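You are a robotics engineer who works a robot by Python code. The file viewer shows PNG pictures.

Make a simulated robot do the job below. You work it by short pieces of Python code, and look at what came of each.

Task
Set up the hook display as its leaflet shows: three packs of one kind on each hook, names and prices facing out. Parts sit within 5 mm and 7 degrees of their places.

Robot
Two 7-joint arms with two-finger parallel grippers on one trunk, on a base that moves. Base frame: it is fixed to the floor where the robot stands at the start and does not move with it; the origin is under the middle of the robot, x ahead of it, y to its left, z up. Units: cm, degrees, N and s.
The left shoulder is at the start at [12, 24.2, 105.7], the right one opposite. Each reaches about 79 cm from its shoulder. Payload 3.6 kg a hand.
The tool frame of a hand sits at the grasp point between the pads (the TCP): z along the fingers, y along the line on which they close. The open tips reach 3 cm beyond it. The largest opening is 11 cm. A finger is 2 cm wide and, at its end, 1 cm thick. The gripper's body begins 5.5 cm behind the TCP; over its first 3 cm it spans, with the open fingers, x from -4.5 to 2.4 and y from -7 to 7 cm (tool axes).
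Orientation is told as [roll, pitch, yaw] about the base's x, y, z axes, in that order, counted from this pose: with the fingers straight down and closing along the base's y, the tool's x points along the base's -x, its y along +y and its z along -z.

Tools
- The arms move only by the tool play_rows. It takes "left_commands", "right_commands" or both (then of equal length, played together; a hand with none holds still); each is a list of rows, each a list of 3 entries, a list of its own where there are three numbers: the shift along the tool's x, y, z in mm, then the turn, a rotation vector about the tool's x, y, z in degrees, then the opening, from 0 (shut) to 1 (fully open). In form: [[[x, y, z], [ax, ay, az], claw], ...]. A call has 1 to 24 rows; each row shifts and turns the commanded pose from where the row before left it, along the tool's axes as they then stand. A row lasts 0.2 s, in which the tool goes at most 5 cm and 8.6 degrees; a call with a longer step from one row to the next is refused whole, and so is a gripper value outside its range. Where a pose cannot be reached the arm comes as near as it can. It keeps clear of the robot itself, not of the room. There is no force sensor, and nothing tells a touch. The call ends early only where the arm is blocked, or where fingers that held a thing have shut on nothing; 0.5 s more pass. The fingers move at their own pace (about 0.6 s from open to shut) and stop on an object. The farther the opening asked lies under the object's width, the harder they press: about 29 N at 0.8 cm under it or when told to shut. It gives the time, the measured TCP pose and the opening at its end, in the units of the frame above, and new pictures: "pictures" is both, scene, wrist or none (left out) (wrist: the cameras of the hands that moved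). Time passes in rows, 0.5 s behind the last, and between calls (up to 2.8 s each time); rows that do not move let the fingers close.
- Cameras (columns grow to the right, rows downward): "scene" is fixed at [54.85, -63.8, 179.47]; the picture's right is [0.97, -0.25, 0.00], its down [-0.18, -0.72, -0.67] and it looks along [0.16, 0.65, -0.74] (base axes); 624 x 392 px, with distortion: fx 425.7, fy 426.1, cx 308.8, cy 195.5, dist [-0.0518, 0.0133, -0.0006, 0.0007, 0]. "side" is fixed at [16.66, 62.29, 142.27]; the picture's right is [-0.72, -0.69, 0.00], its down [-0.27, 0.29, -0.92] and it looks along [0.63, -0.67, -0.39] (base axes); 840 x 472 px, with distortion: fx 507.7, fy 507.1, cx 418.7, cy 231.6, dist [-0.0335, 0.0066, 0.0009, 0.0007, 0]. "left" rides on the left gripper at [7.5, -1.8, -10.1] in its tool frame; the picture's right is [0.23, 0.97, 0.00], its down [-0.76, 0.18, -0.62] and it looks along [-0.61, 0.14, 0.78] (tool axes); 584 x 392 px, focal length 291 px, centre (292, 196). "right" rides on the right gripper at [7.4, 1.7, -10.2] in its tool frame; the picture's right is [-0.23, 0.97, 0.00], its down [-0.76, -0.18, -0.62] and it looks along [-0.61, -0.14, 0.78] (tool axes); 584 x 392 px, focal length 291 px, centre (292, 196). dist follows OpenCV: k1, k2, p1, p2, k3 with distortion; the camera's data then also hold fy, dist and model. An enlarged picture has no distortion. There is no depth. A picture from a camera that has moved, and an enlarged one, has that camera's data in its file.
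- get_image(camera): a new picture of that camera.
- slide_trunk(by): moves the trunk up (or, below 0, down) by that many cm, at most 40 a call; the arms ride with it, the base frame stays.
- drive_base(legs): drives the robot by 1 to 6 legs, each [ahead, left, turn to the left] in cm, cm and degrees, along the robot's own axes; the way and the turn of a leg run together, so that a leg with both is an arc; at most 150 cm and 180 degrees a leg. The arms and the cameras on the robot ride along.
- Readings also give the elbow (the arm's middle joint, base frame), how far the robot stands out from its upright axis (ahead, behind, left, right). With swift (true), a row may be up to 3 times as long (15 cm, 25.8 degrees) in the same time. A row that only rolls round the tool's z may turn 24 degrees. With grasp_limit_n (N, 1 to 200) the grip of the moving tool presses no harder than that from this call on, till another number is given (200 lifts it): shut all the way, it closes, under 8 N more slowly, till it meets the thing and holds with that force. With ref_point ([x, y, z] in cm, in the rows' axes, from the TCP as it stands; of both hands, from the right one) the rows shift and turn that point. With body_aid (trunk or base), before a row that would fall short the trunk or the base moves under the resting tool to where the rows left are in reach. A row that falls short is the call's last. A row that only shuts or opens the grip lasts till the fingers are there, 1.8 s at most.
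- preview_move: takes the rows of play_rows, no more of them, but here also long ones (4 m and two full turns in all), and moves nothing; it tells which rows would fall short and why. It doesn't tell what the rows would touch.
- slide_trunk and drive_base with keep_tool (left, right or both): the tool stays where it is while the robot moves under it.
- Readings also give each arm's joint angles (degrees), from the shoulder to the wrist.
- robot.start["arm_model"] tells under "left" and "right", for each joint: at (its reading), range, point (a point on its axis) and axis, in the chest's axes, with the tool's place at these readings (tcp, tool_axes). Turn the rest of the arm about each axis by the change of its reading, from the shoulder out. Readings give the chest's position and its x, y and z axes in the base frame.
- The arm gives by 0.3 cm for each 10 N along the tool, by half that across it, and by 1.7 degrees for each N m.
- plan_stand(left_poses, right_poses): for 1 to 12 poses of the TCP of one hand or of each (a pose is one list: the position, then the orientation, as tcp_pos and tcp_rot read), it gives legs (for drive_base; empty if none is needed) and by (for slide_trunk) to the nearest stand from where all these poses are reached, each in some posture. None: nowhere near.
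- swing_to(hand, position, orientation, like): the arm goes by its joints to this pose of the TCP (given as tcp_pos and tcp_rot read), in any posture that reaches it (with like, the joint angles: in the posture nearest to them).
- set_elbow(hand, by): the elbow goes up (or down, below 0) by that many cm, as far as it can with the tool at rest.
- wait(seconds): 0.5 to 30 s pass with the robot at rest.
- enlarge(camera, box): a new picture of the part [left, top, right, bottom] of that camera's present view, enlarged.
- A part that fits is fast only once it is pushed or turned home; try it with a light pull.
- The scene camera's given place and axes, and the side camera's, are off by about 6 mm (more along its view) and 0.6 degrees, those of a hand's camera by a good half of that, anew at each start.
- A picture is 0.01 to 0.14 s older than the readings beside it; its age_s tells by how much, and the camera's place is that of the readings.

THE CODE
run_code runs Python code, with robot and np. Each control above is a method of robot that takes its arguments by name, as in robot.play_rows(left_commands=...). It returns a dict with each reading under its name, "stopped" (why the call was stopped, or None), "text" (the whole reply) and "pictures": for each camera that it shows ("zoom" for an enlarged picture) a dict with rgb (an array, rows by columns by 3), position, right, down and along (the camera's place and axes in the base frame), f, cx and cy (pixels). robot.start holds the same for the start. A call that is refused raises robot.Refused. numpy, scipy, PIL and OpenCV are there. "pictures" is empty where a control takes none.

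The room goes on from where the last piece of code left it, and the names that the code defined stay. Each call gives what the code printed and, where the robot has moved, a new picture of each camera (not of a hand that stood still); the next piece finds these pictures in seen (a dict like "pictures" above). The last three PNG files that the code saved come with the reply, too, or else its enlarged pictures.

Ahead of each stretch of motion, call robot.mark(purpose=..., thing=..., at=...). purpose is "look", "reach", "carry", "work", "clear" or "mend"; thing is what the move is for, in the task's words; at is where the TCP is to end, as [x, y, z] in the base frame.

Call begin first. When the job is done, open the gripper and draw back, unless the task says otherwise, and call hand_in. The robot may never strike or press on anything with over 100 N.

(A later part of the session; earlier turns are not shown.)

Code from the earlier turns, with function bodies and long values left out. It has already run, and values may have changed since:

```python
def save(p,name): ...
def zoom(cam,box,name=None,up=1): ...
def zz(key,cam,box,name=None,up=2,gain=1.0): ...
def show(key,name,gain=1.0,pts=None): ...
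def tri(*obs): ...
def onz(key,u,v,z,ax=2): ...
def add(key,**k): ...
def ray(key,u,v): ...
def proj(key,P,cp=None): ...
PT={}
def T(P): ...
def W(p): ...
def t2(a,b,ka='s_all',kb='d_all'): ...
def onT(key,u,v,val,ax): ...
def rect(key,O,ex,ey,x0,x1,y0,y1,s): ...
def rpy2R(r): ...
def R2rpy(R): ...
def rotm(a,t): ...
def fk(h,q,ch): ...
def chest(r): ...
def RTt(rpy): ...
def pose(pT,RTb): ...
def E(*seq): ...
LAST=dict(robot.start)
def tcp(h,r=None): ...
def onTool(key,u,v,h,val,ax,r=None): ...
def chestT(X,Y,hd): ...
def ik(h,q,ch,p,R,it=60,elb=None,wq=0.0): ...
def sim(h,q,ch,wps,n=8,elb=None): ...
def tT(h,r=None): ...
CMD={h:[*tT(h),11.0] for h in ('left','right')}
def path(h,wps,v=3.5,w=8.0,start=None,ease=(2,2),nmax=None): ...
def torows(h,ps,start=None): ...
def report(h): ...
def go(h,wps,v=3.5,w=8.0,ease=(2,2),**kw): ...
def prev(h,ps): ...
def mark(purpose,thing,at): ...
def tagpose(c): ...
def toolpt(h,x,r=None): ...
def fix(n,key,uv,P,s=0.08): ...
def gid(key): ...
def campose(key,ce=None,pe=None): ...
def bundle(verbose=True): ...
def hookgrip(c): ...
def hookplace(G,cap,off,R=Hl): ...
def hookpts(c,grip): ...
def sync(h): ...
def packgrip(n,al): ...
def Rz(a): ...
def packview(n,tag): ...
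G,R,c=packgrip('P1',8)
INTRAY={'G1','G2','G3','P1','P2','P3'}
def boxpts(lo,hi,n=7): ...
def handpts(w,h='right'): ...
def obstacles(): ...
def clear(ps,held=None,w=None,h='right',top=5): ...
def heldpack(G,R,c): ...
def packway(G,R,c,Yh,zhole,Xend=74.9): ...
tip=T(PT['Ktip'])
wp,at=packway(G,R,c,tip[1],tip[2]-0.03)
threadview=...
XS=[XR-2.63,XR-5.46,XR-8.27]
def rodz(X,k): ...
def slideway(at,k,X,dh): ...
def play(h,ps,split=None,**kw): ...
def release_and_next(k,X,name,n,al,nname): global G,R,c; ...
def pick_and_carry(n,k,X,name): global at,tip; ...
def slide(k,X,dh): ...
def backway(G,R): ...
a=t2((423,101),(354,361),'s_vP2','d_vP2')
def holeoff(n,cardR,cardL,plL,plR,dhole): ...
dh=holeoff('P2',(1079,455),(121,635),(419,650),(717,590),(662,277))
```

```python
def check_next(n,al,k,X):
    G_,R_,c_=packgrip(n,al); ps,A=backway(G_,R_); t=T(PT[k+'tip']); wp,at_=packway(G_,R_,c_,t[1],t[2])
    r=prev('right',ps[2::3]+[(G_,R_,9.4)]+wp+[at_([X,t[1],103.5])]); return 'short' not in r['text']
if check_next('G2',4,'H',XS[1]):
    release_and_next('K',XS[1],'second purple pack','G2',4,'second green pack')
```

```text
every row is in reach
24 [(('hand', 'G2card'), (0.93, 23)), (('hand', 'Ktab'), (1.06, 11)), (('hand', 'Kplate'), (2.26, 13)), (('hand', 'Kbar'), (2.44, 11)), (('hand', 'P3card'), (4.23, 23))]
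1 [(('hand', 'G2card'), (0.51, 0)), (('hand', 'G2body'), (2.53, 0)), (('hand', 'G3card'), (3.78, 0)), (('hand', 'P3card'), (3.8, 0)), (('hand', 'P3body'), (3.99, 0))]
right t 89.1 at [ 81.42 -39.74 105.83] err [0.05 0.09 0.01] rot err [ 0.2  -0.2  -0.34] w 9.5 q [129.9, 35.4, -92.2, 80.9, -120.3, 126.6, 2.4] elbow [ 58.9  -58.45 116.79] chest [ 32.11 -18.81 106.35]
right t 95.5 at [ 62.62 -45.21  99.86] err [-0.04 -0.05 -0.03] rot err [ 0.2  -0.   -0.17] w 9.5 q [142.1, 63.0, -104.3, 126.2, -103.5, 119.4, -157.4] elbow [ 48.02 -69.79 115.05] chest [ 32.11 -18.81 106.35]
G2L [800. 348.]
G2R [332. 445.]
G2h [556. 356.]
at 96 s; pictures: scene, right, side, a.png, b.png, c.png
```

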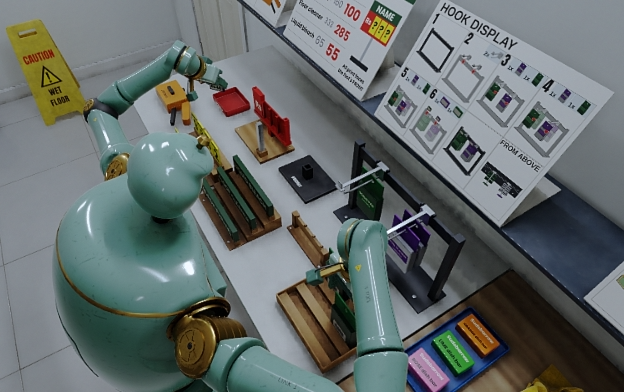

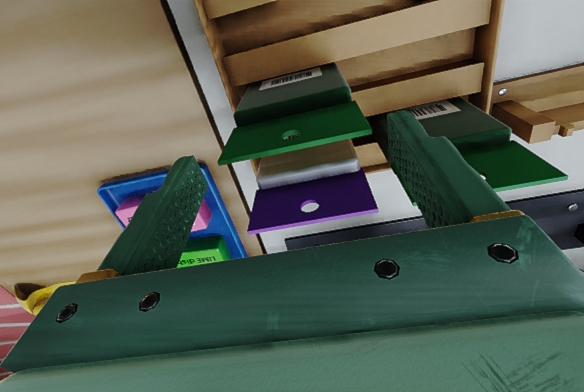

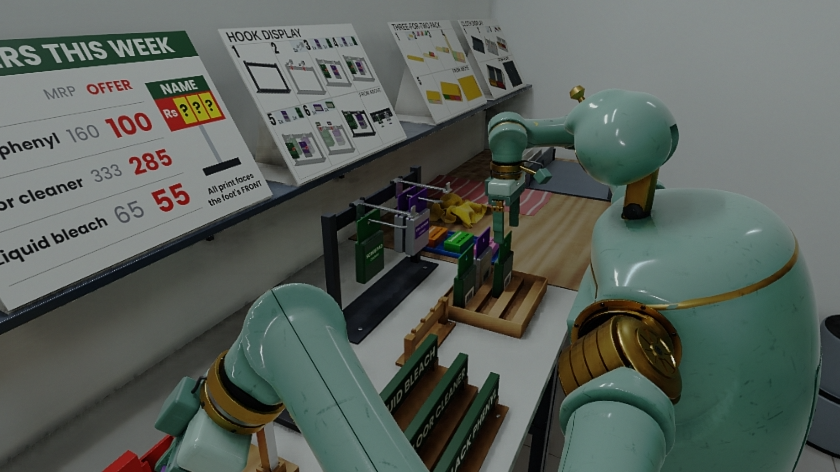

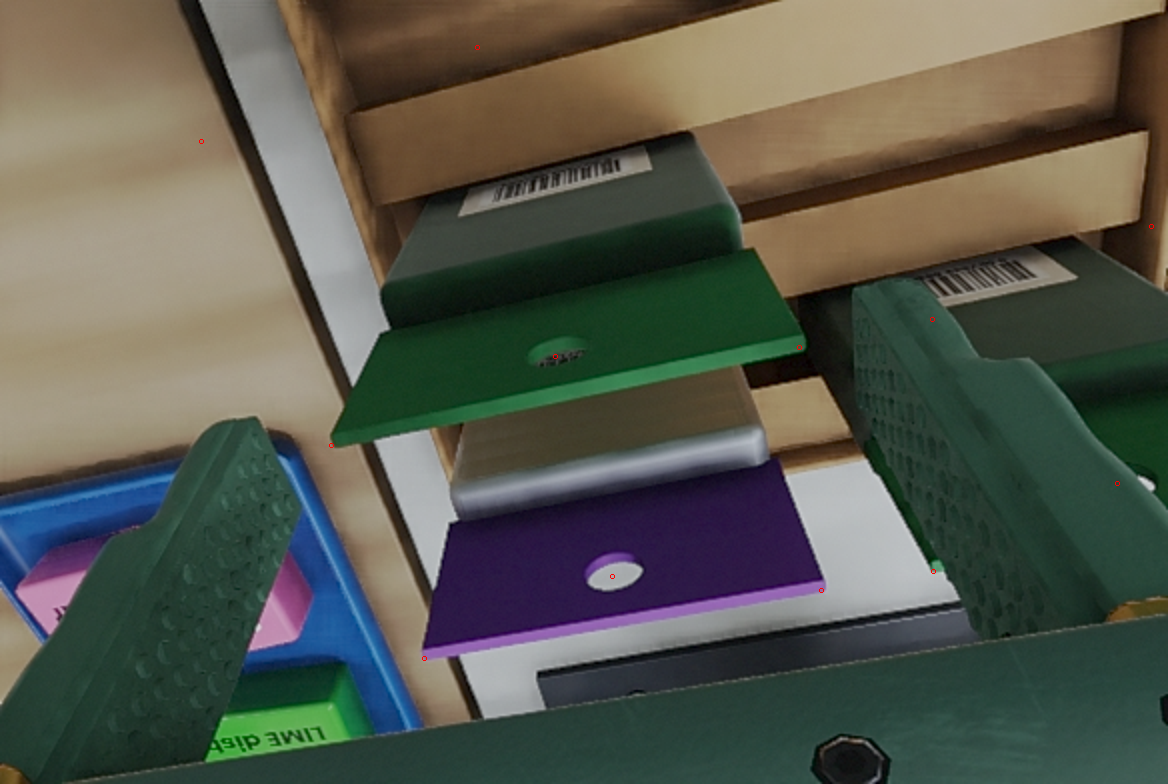

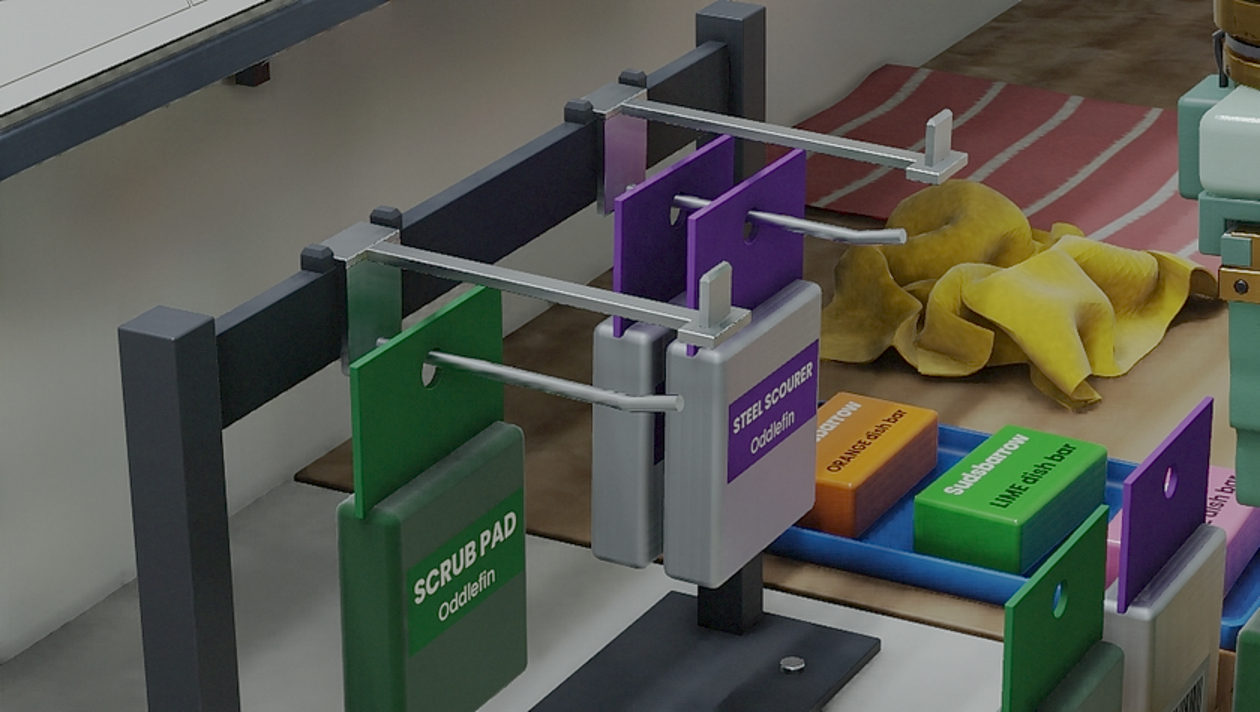

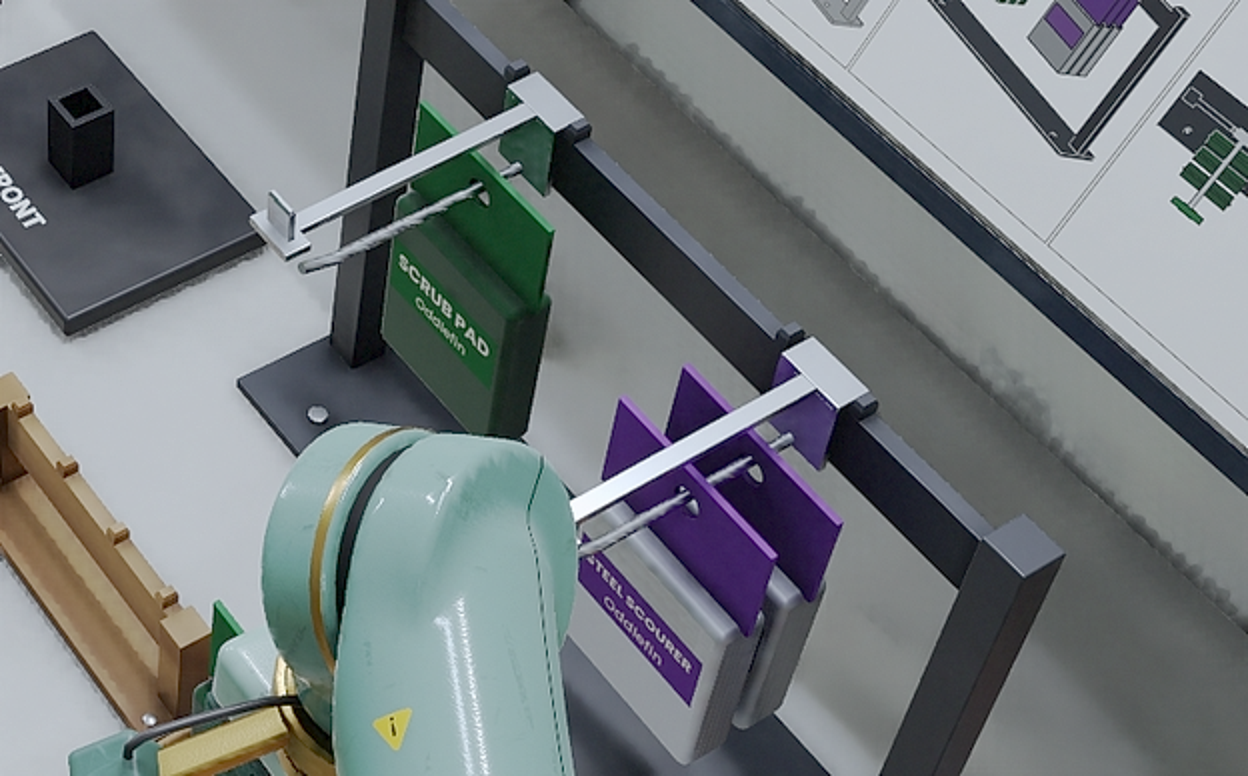

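```python
print(t2((623,397),(692,214),'s_vG2','d_vG2'),t2((775,557),(802,150),'s_vG2','d_vG2'))
pick_and_carry('G2','H',XS[1],'second green pack')
```

```text
(array([ 81.63, -35.78, 105.1 ]), [0.04, 0.04]) (array([ 81.64, -44.04, 104.89]), [0.03, 0.03])
right t 96.6 at [ 62.55 -45.24  96.84] err [-0.1  -0.08 -0.05] rot err [ 0.2  -0.   -0.17] w 9.5 q [137.9, 64.0, -105.3, 128.6, -105.5, 114.9, -154.2] elbow [ 48.37 -70.08 114.  ] chest [ 32.11 -18.82 106.35]
right t 97.8 at [ 62.55 -45.21  96.9 ] err [-0.1  -0.05  0.01] rot err [ 0.2  -0.   -0.37] w 8.32 q [137.9, 64.0, -105.1, 128.7, -105.4, 115.0, -154.1] elbow [ 48.42 -69.73 113.77] chest [ 32.11 -18.81 106.35]
30 [(('held', 'Hplate'), (0.84, 29)), (('held', 'Hbar'), (0.84, 29)), (('held', 'Htab'), (1.29, 29)), (('held', 'G3card'), (1.62, 10)), (('held', 'P3card'), (1.94, 9))]
4 [(('held', 'Hpk0'), (0.43, 3)), (('held', 'Hbar'), (0.91, 0)), (('held', 'Hplate'), (1.14, 0)), (('held', 'Hcd0'), (1.48, 3)), (('hand', 'Hcd0'), (1.61, 3))]
right t 104.9 at [ 74.78 -23.82 106.37] err [ 0.01 -0.05 -0.04] rot err [ 0.2  -0.2   0.16] w 8.32 q [133.2, 18.2, -90.5, 86.9, -109.7, 120.4, 29.1] elbow [ 61.87 -49.54 119.61] chest [ 32.46 -18.8  106.38]
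r hole [577. 468.] tip [554. 384.]
d hole [653. 286.] tip [619. 277.]
s hole [599. 353.] tip [627. 339.]
at 105 s; pictures: scene, right, side, a.png, b.png, c.png
```

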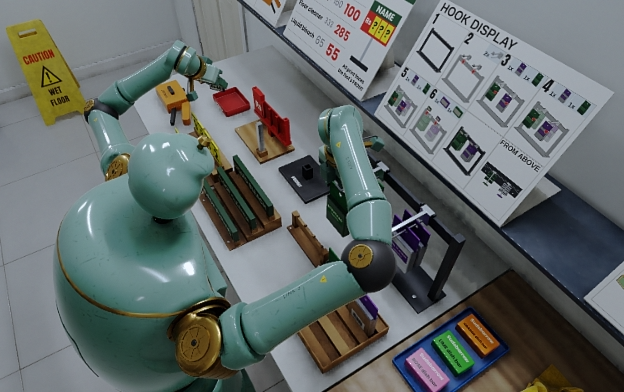

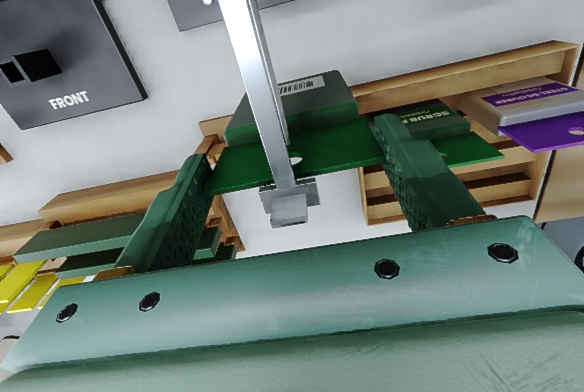

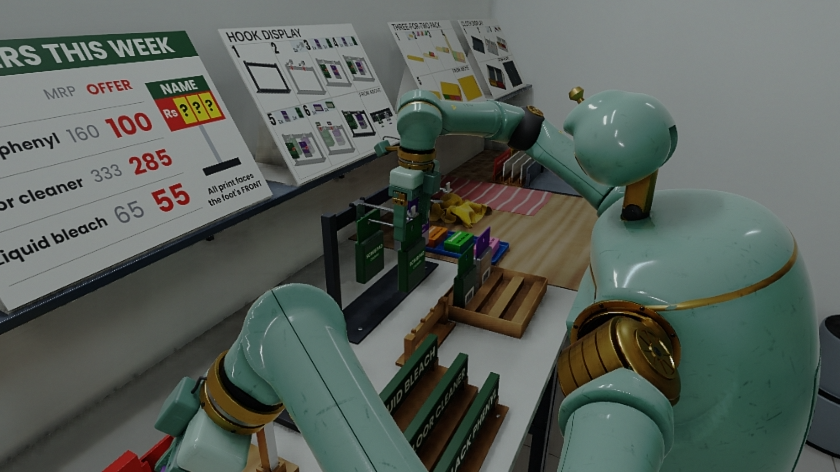

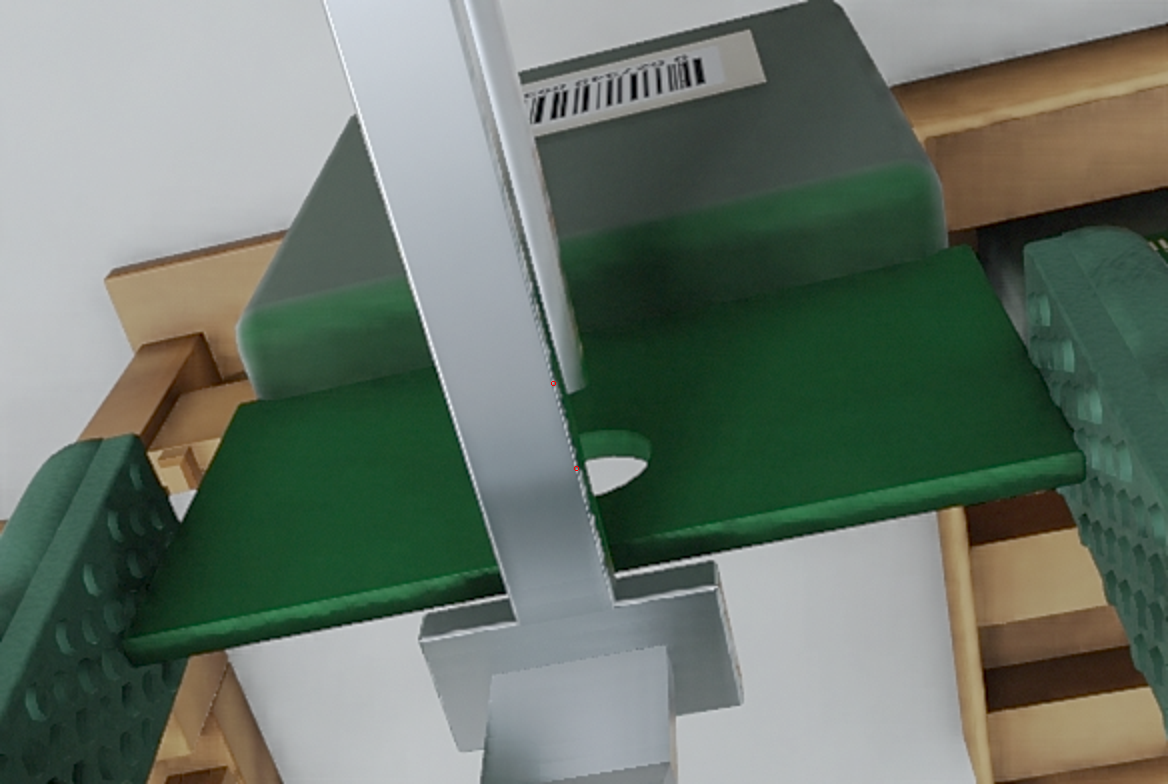

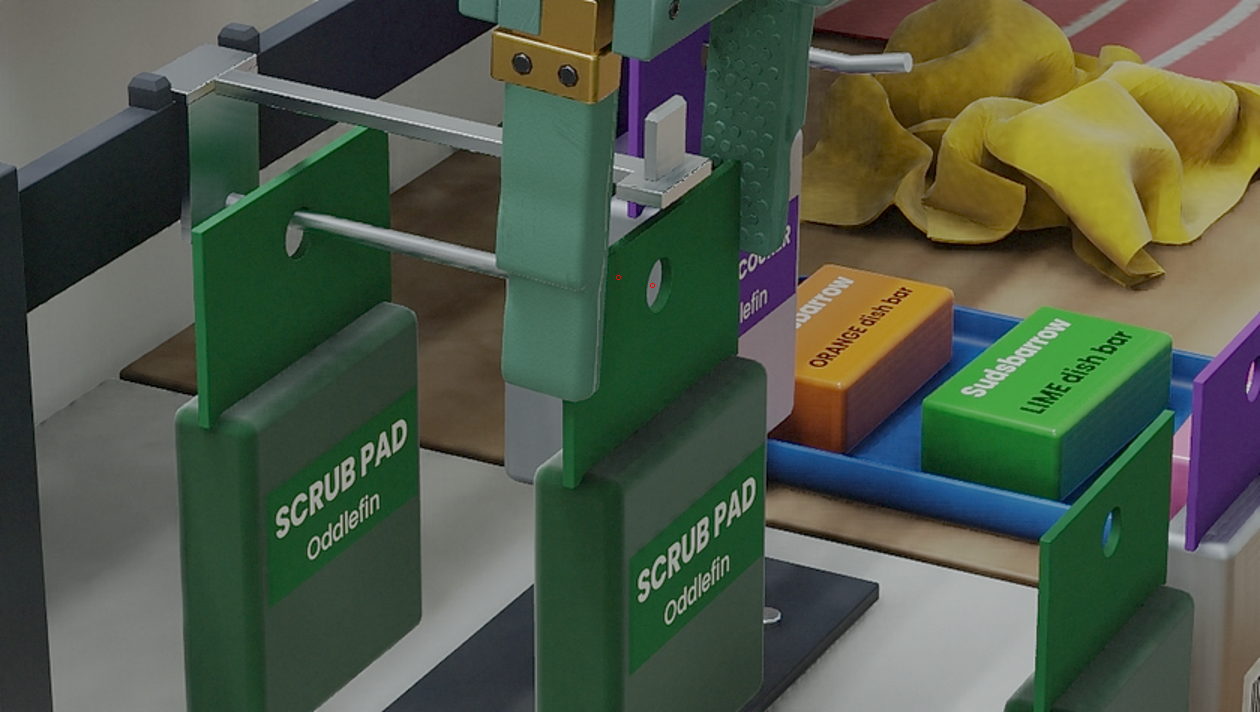

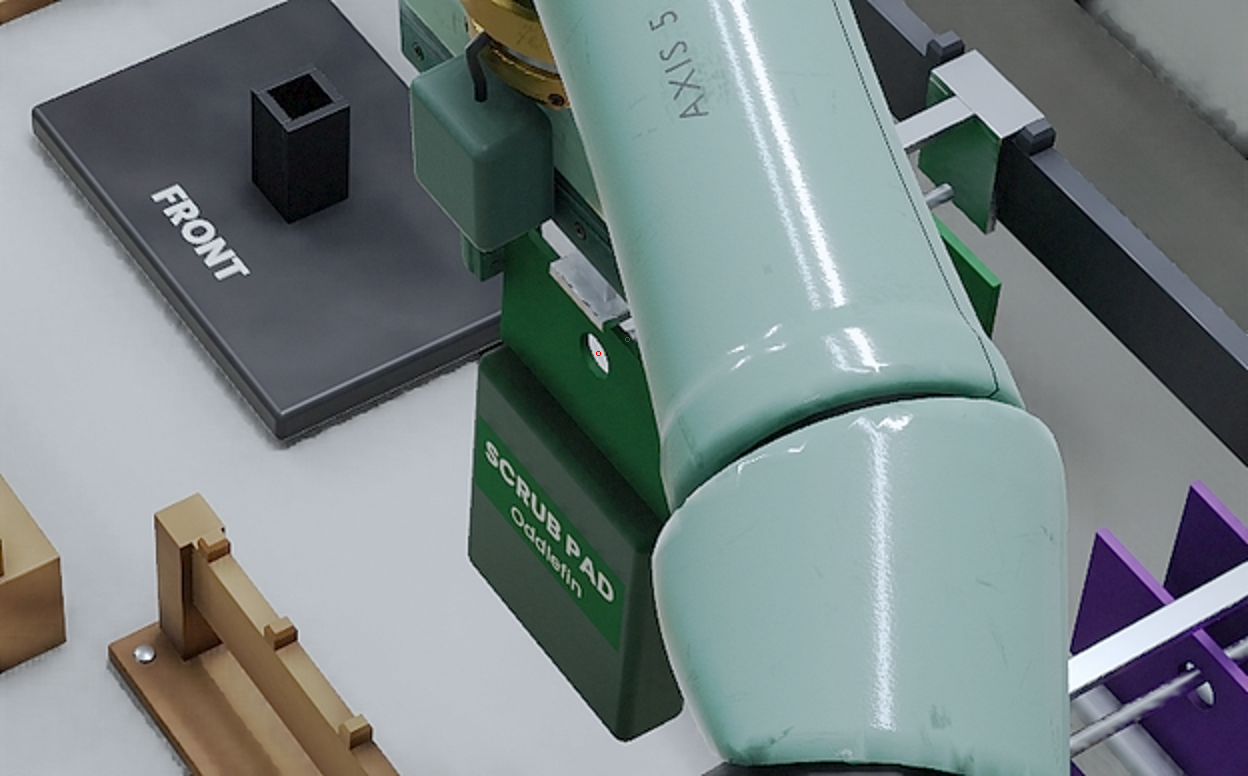

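```python
hf,e=t2((594,354),(658,286),'s_tG2','d_tG2'); dh1=hf+[0.15,0,0]-[74.9,tip[1],tip[2]-0.03]; print(dh1,e)
dh2=holeoff('G2',(1081,468),(128,653),(419,640),(718,581),(658,286))
slide('H',XS[1]-0.04,(dh1+dh2)/2)
```

```text
[0.   0.02 0.03] [0.0, 0.0]
[ 74.81 -23.85 105.65] [ 75.14 -23.84 106.88] [ 0.02 -0.01  0.01]
right t 106.8 at [ 81.55 -23.9  105.89] err [ 0.03 -0.11  0.01] rot err [ 0.2  -0.1  -0.24] w 8.32 q [132.1, 11.3, -95.8, 67.2, -110.3, 119.6, 16.0] elbow [ 62.52 -46.06 119.25] chest [ 32.47 -18.79 106.38]
at 107 s; pictures: scene, right, side, a.png, b.png
```

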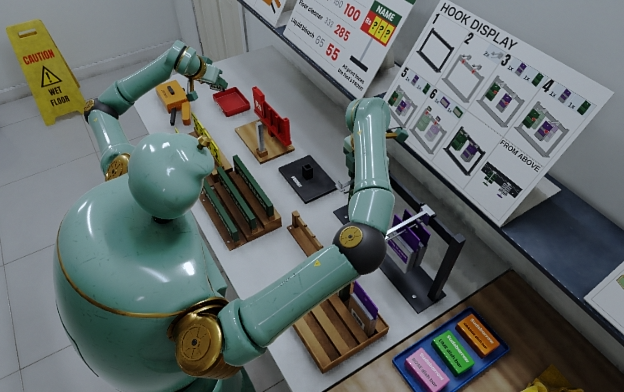

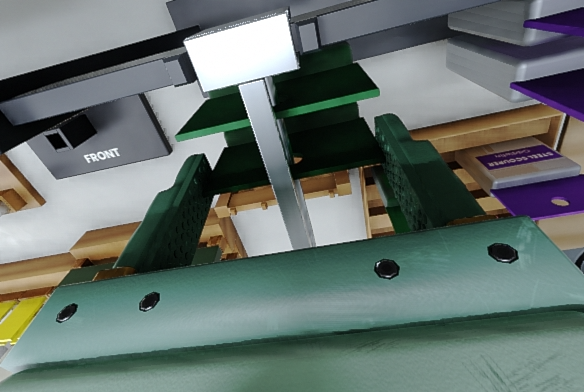

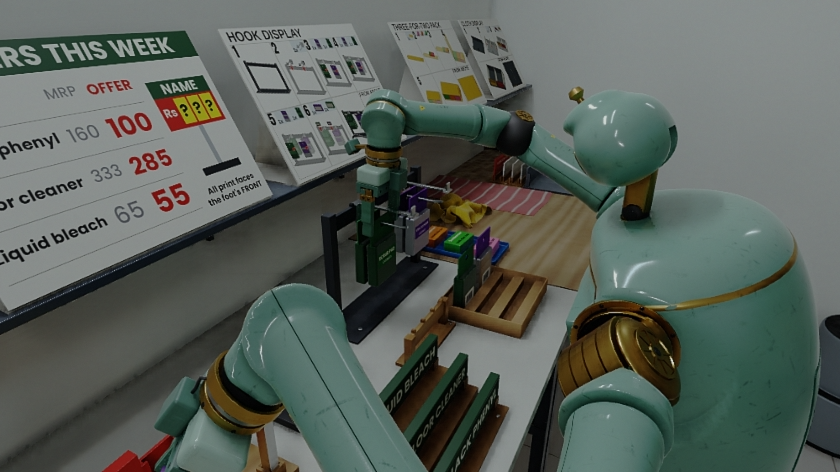

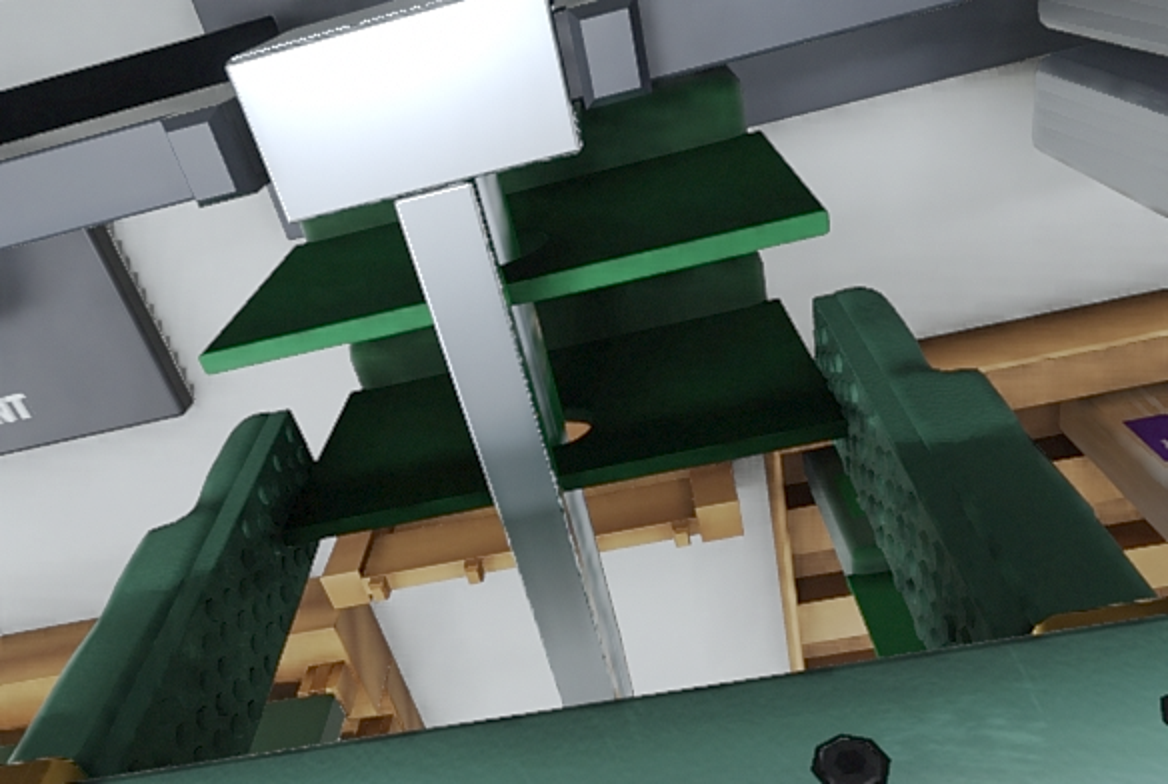

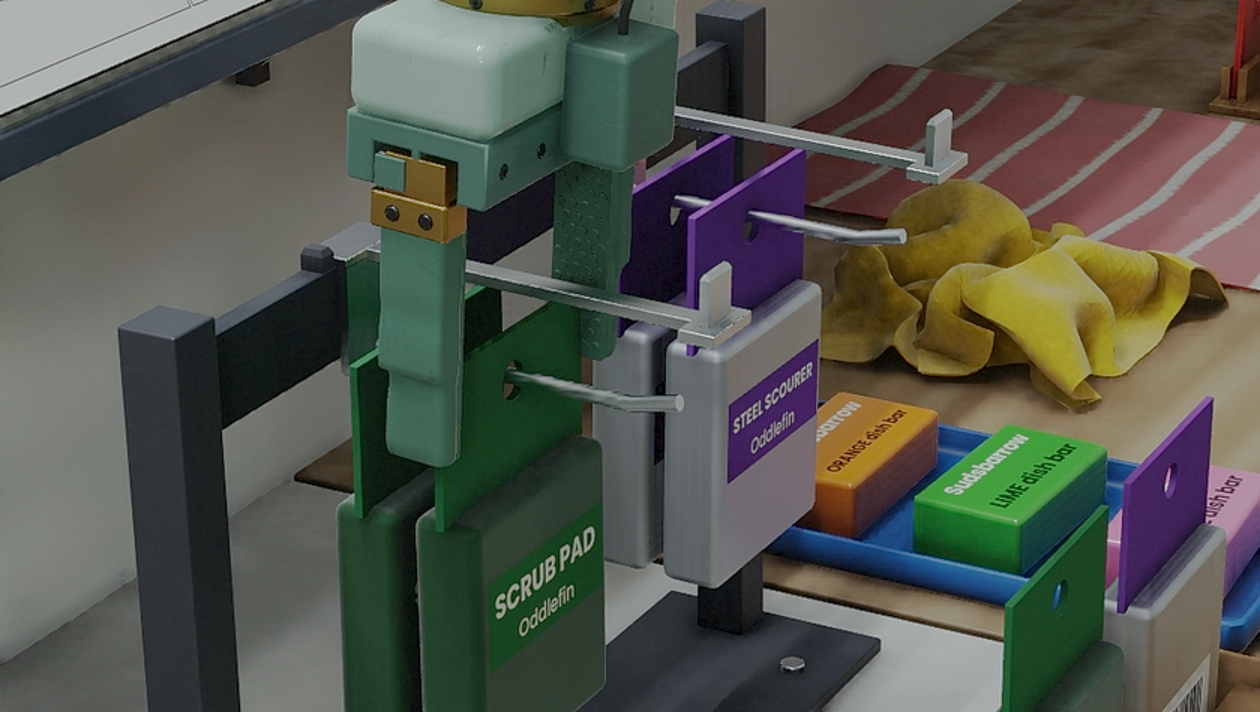

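```python
if check_next('P3',0,'K',XS[2]):
    release_and_next('H',XS[1],'second green pack','P3',0,'third purple pack')
```

```text
right hand would fall short: row 11 (row 11: joint 1, 7 at its end (1 is at the shoulder); short by 0.8 cm and 0.0 degrees; another posture of the arm reaches the last pose; with body_aid the robot looks for a place from which the rows are in reach)
at 107 s; pictures: scene, side
```

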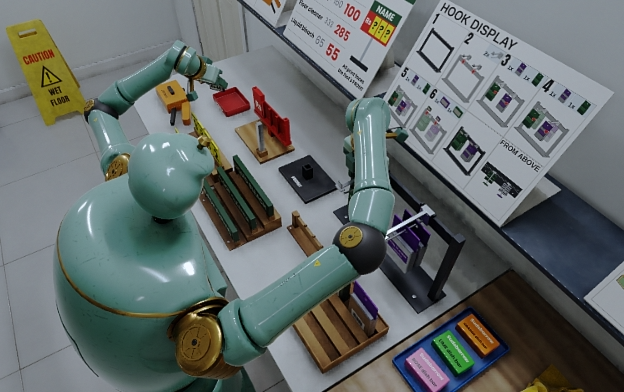

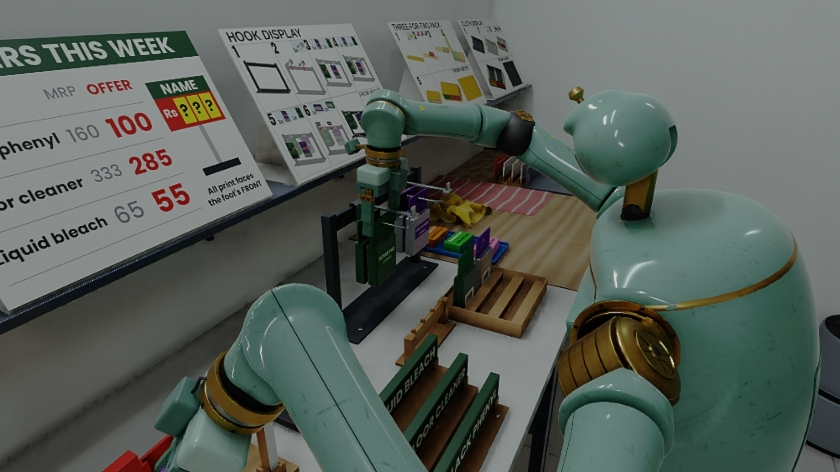

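```python
def packway(G,R,c,Yh,zhole,Xend=74.9):
    hole=c-[0,0,1.6]; rel=G-hole
    def at(p,a=-180): return (np.array(p,float)+Rz(a)@rel,Rz(a)@R,0)
    if Yh<-30: w=[at(hole+[0,0,4.5],0),at(hole+[0,-0.3,7.5],-90),at([70.3,-44.8,zhole],-172),at([71.6,Yh,zhole])]
    else: w=[at(hole+[0,0,4.5],0),at([66.8,-33.3,zhole-0.8],-70),at([70.3,Yh-0.3,zhole],-174),at([71.8,Yh,zhole])]
    return w+[at([Xend,Yh,zhole])],at
G_,R_,c_=packgrip('P3',0); INTRAY.discard('P3')
wp,_=packway(G_,R_,c_,-39.87,103.95); m=clear(path('right',wp,v=3.2,w=8.4,start=(G_,R_,0))[1:],heldpack(G_,R_,c_),8.3,top=8); INTRAY.add('P3')
if m>0.7 and check_next('P3',0,'K',XS[2]):
    release_and_next('H',XS[1],'second green pack','P3',0,'third purple pack')
```

```text
26 [(('held', 'G3body'), (0.46, 22)), (('held', 'Kplate'), (0.9, 24)), (('held', 'Kbar'), (0.9, 25)), (('held', 'G3card'), (1.34, 22)), (('held', 'Ktab'), (1.35, 25)), (('hand', 'G3card'), (1.42, 0)), (('hand', 'Kplate'), (1.71, 6)), (('hand', 'Ktab'), (2.14, 4))]
at 107 s; pictures: none, as the robot has not moved
```

```python
def packway(G,R,c,Yh,zhole,Xend=74.9):
    hole=c-[0,0,1.6]; rel=G-hole
    def at(p,a=-180): return (np.array(p,float)+Rz(a)@rel,Rz(a)@R,0)
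    if Yh<-30: w=[at(hole+[0,0,4.5],0),at(hole+[0,-0.3,7.5],-90),at([71.2,-45.0,zhole+0.2],-176),at([71.9,Yh,zhole+0.2])]
    else: w=[at(hole+[0,0,4.5],0),at([66.8,-33.3,zhole-0.8],-70),at([70.3,Yh-0.3,zhole],-174),at([71.8,Yh,zhole])]
    return w+[at([Xend,Yh,zhole])],at
G_,R_,c_=packgrip('P3',0); INTRAY.discard('P3')
wp,_=packway(G_,R_,c_,-39.87,103.95); m=clear(path('right',wp,v=1,w=4,start=(G_,R_,0))[1:],heldpack(G_,R_,c_),8.3,top=8); INTRAY.add('P3')
if m>0.6 and check_next('P3',0,'K',XS[2]):
    release_and_next('H',XS[1],'second green pack','P3',0,'third purple pack')
```

```text
58 [(('held', 'Kplate'), (0.83, 55)), (('held', 'Kbar'), (0.9, 57)), (('hand', 'G3card'), (1.06, 0)), (('held', 'tray'), (1.08, 0)), (('held', 'G3body'), (1.3, 50)), (('held', 'Ktab'), (1.33, 56)), (('held', 'table'), (1.38, 0)), (('hand', 'Kplate'), (1.51, 50))]
every row is in reach
24 [(('hand', 'P3card'), (0.96, 23)), (('hand', 'G3card'), (0.96, 23)), (('hand', 'Kplate'), (1.34, 15)), (('hand', 'Ktab'), (1.84, 15)), (('hand', 'Htab'), (2.11, 3))]
1 [(('hand', 'G3card'), (0.5, 0)), (('hand', 'P3card'), (0.53, 0)), (('hand', 'G3body'), (2.59, 0)), (('hand', 'P3body'), (2.6, 0)), (('hand', 'Kplate'), (2.71, 0))]
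right t 107.4 at [ 81.57 -23.9  105.86] err [ 0.06 -0.11 -0.02] rot err [ 0.2  -0.1  -0.24] w 9.52 q [132.1, 11.3, -95.8, 67.1, -110.3, 119.6, 16.0] elbow [ 62.39 -46.2  119.01] chest [ 32.46 -18.79 106.38]
right t 113.7 at [ 67.49 -45.13  99.86] err [-0.24  0.02 -0.03] rot err [ 0.    0.1  -0.15] w 9.52 q [143.9, 58.2, -109.7, 118.2, -104.0, 113.0, -159.6] elbow [ 49.8  -67.74 116.5 ] chest [ 32.46 -18.8  106.38]
P3L [799. 344.]
P3R [329. 440.]
P3h [554. 348.]
at 114 s; pictures: scene, right, side, a.png, b.png, c.png
```

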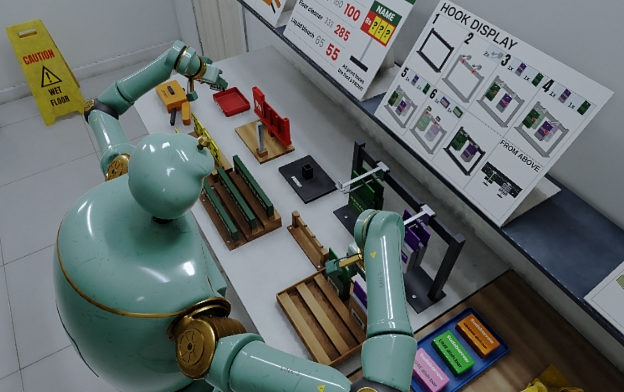

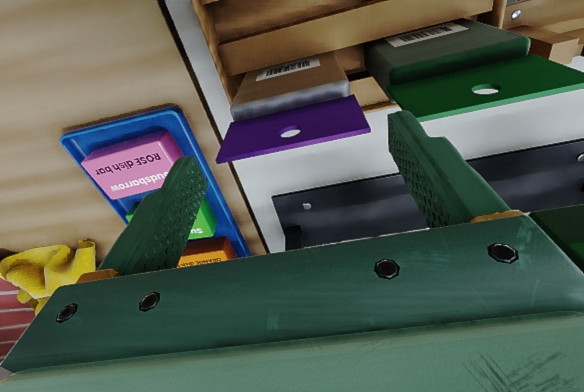

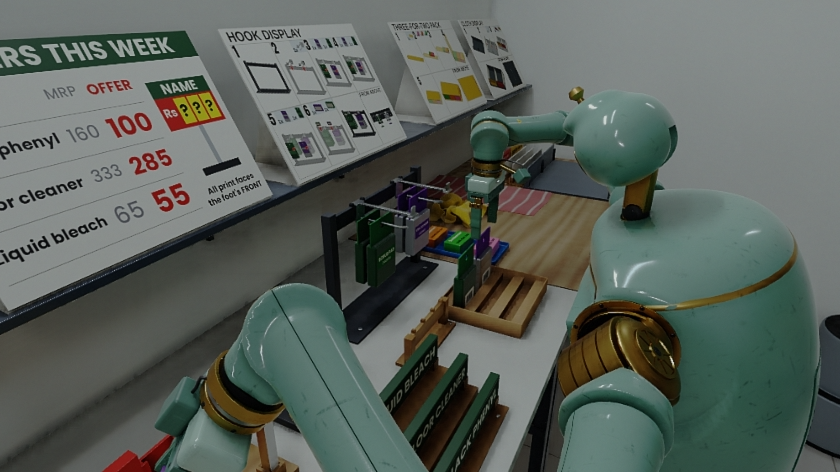

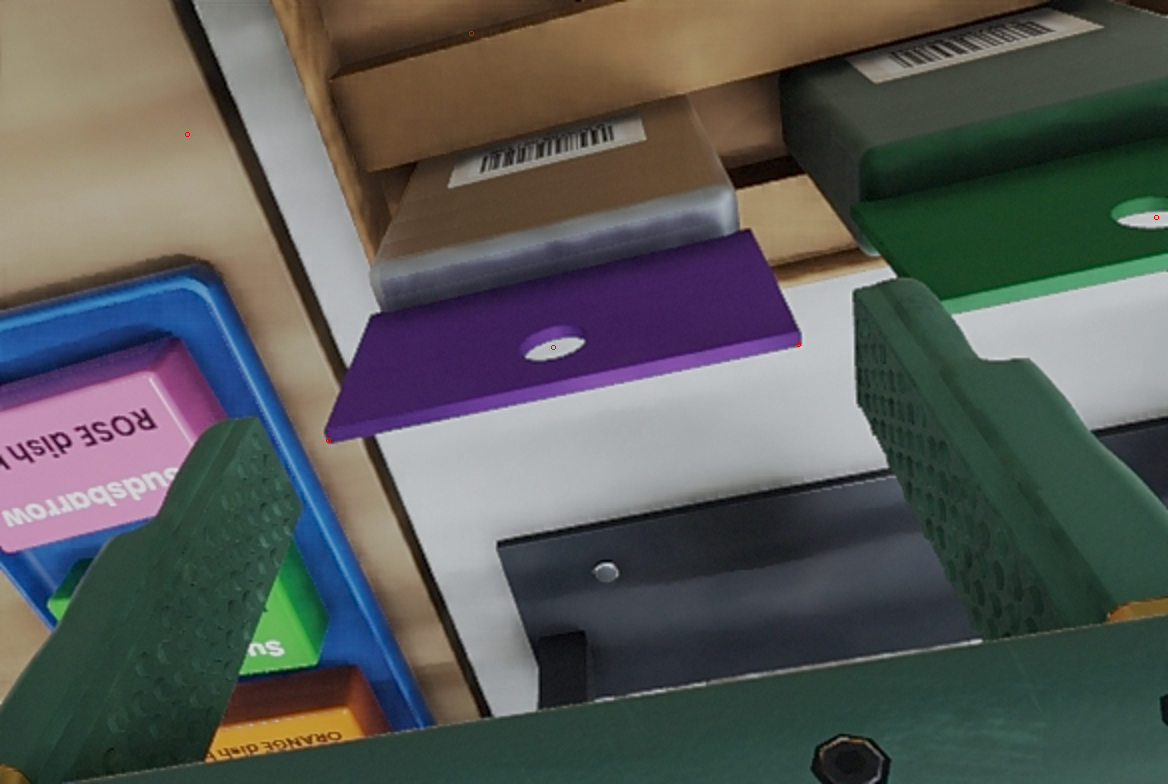

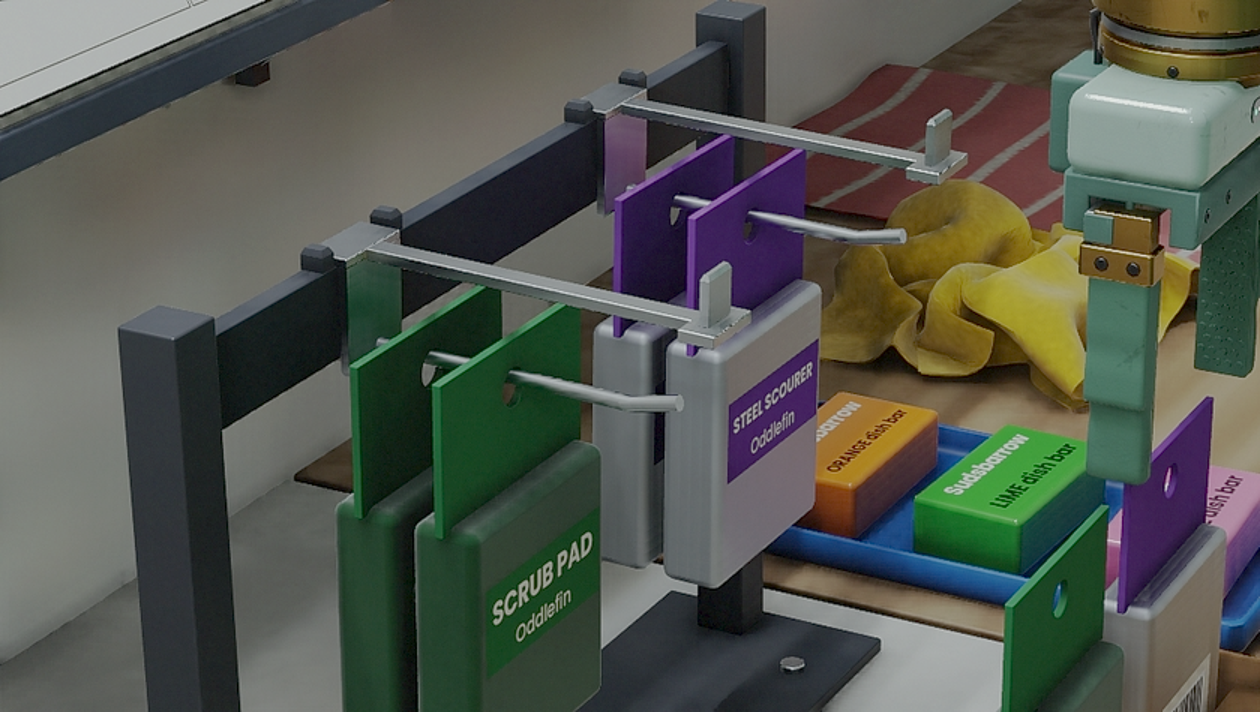

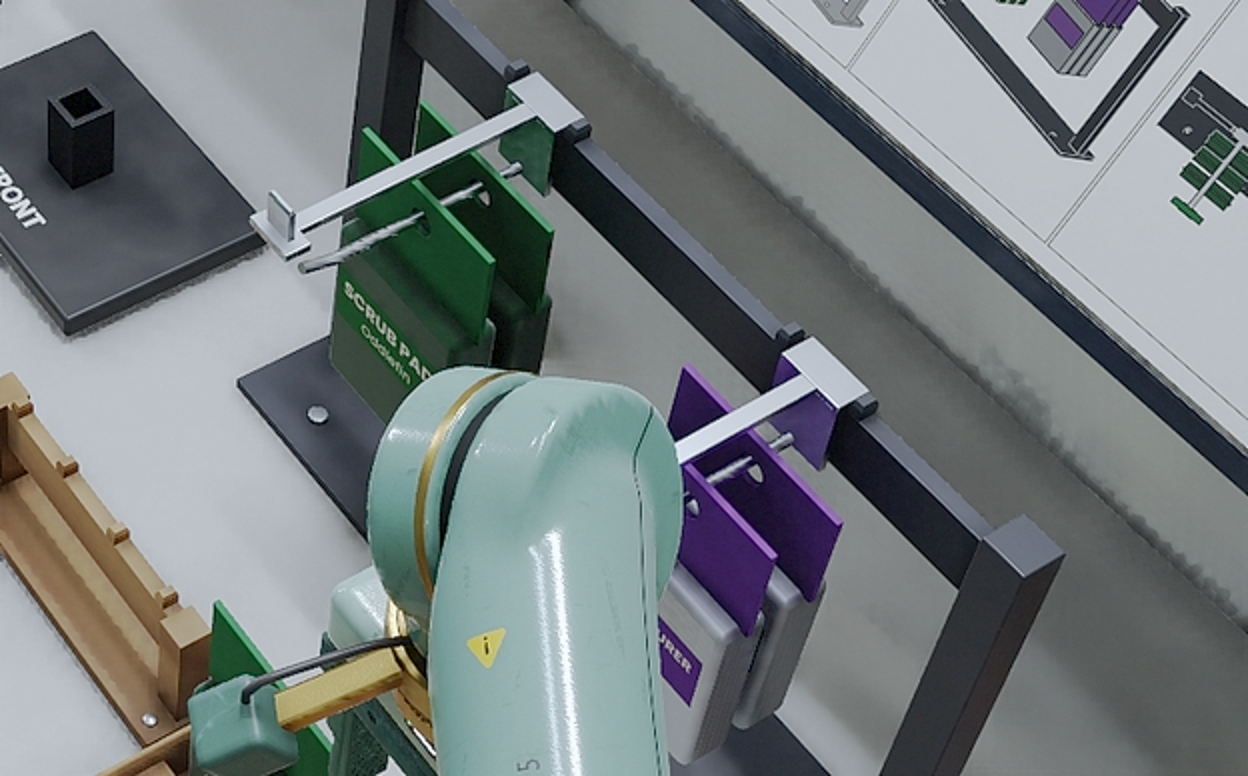

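```python
a=t2((365,127),(436,385),'s_vP3','d_vP3'); print(a,onT('s_vP3',493,262,a[0][2],2))
def pick_and_carry(n,k,X,name,v=1.8):
    global at,tip
    go('right',[(G,R,9.4)],v=1.5,ease=(1,1))
    play('right',[(G,R,0)],grasp_limit_n=15)
    assert 8.0<LAST['right_width']<8.6
    INTRAY.discard(n)
    tip=T(PT[k+'tip'])
    wp,at=packway(G,R,c,tip[1],tip[2]-0.03)
    ps=path('right',wp,v=v,w=8.4)
    m=clear(ps[1:],heldpack(G,R,c),8.3)
    assert m>0.55
    mark('carry',name,at([X,tip[1],103.5])[0])
    play('right',ps)
    threadview('t'+n,k)
pick_and_carry('P3','K',XS[2],'third purple pack')
```

```text
(array([ 81.63, -19.59, 105.05]), [0.02, 0.02]) [ 81.6  -28.03 105.05]
right t 114.8 at [ 67.64 -45.06  96.79] err [-0.09  0.09 -0.1 ] rot err [ 0.    0.1  -0.15] w 9.52 q [140.0, 59.1, -110.3, 120.4, -105.8, 108.9, -156.4] elbow [ 50.16 -68.17 115.01] chest [ 32.45 -18.8  106.38]
right t 116.4 at [ 67.67 -45.07  96.79] err [-0.06  0.08 -0.1 ] rot err [-0.1   0.2  -0.15] w 8.3 q [140.0, 58.9, -110.3, 120.2, -105.7, 109.1, -156.5] elbow [ 50.16 -67.94 115.1 ] chest [ 32.44 -18.8  106.38]
30 [(('held', 'Kplate'), (0.86, 28)), (('held', 'Kbar'), (0.9, 29)), (('hand', 'G3card'), (1.06, 0)), (('held', 'Ktab'), (1.31, 28)), (('held', 'G3body'), (1.37, 25))]
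right t 124.0 at [ 74.82 -39.88 106.32] err [-0.08 -0.   -0.03] rot err [-0.1   0.2  -0.25] w 8.3 q [136.0, 41.0, -96.1, 94.2, -111.8, 127.6, 9.4] elbow [ 56.49 -61.22 118.34] chest [ 32.28 -18.83 106.44]
r hole [593. 468.] tip [569. 385.]
d hole [663. 279.] tip [631. 272.]
s hole [615. 368.] tip [645. 351.]
at 124 s; pictures: scene, right, side, a.png, b.png, c.png
```

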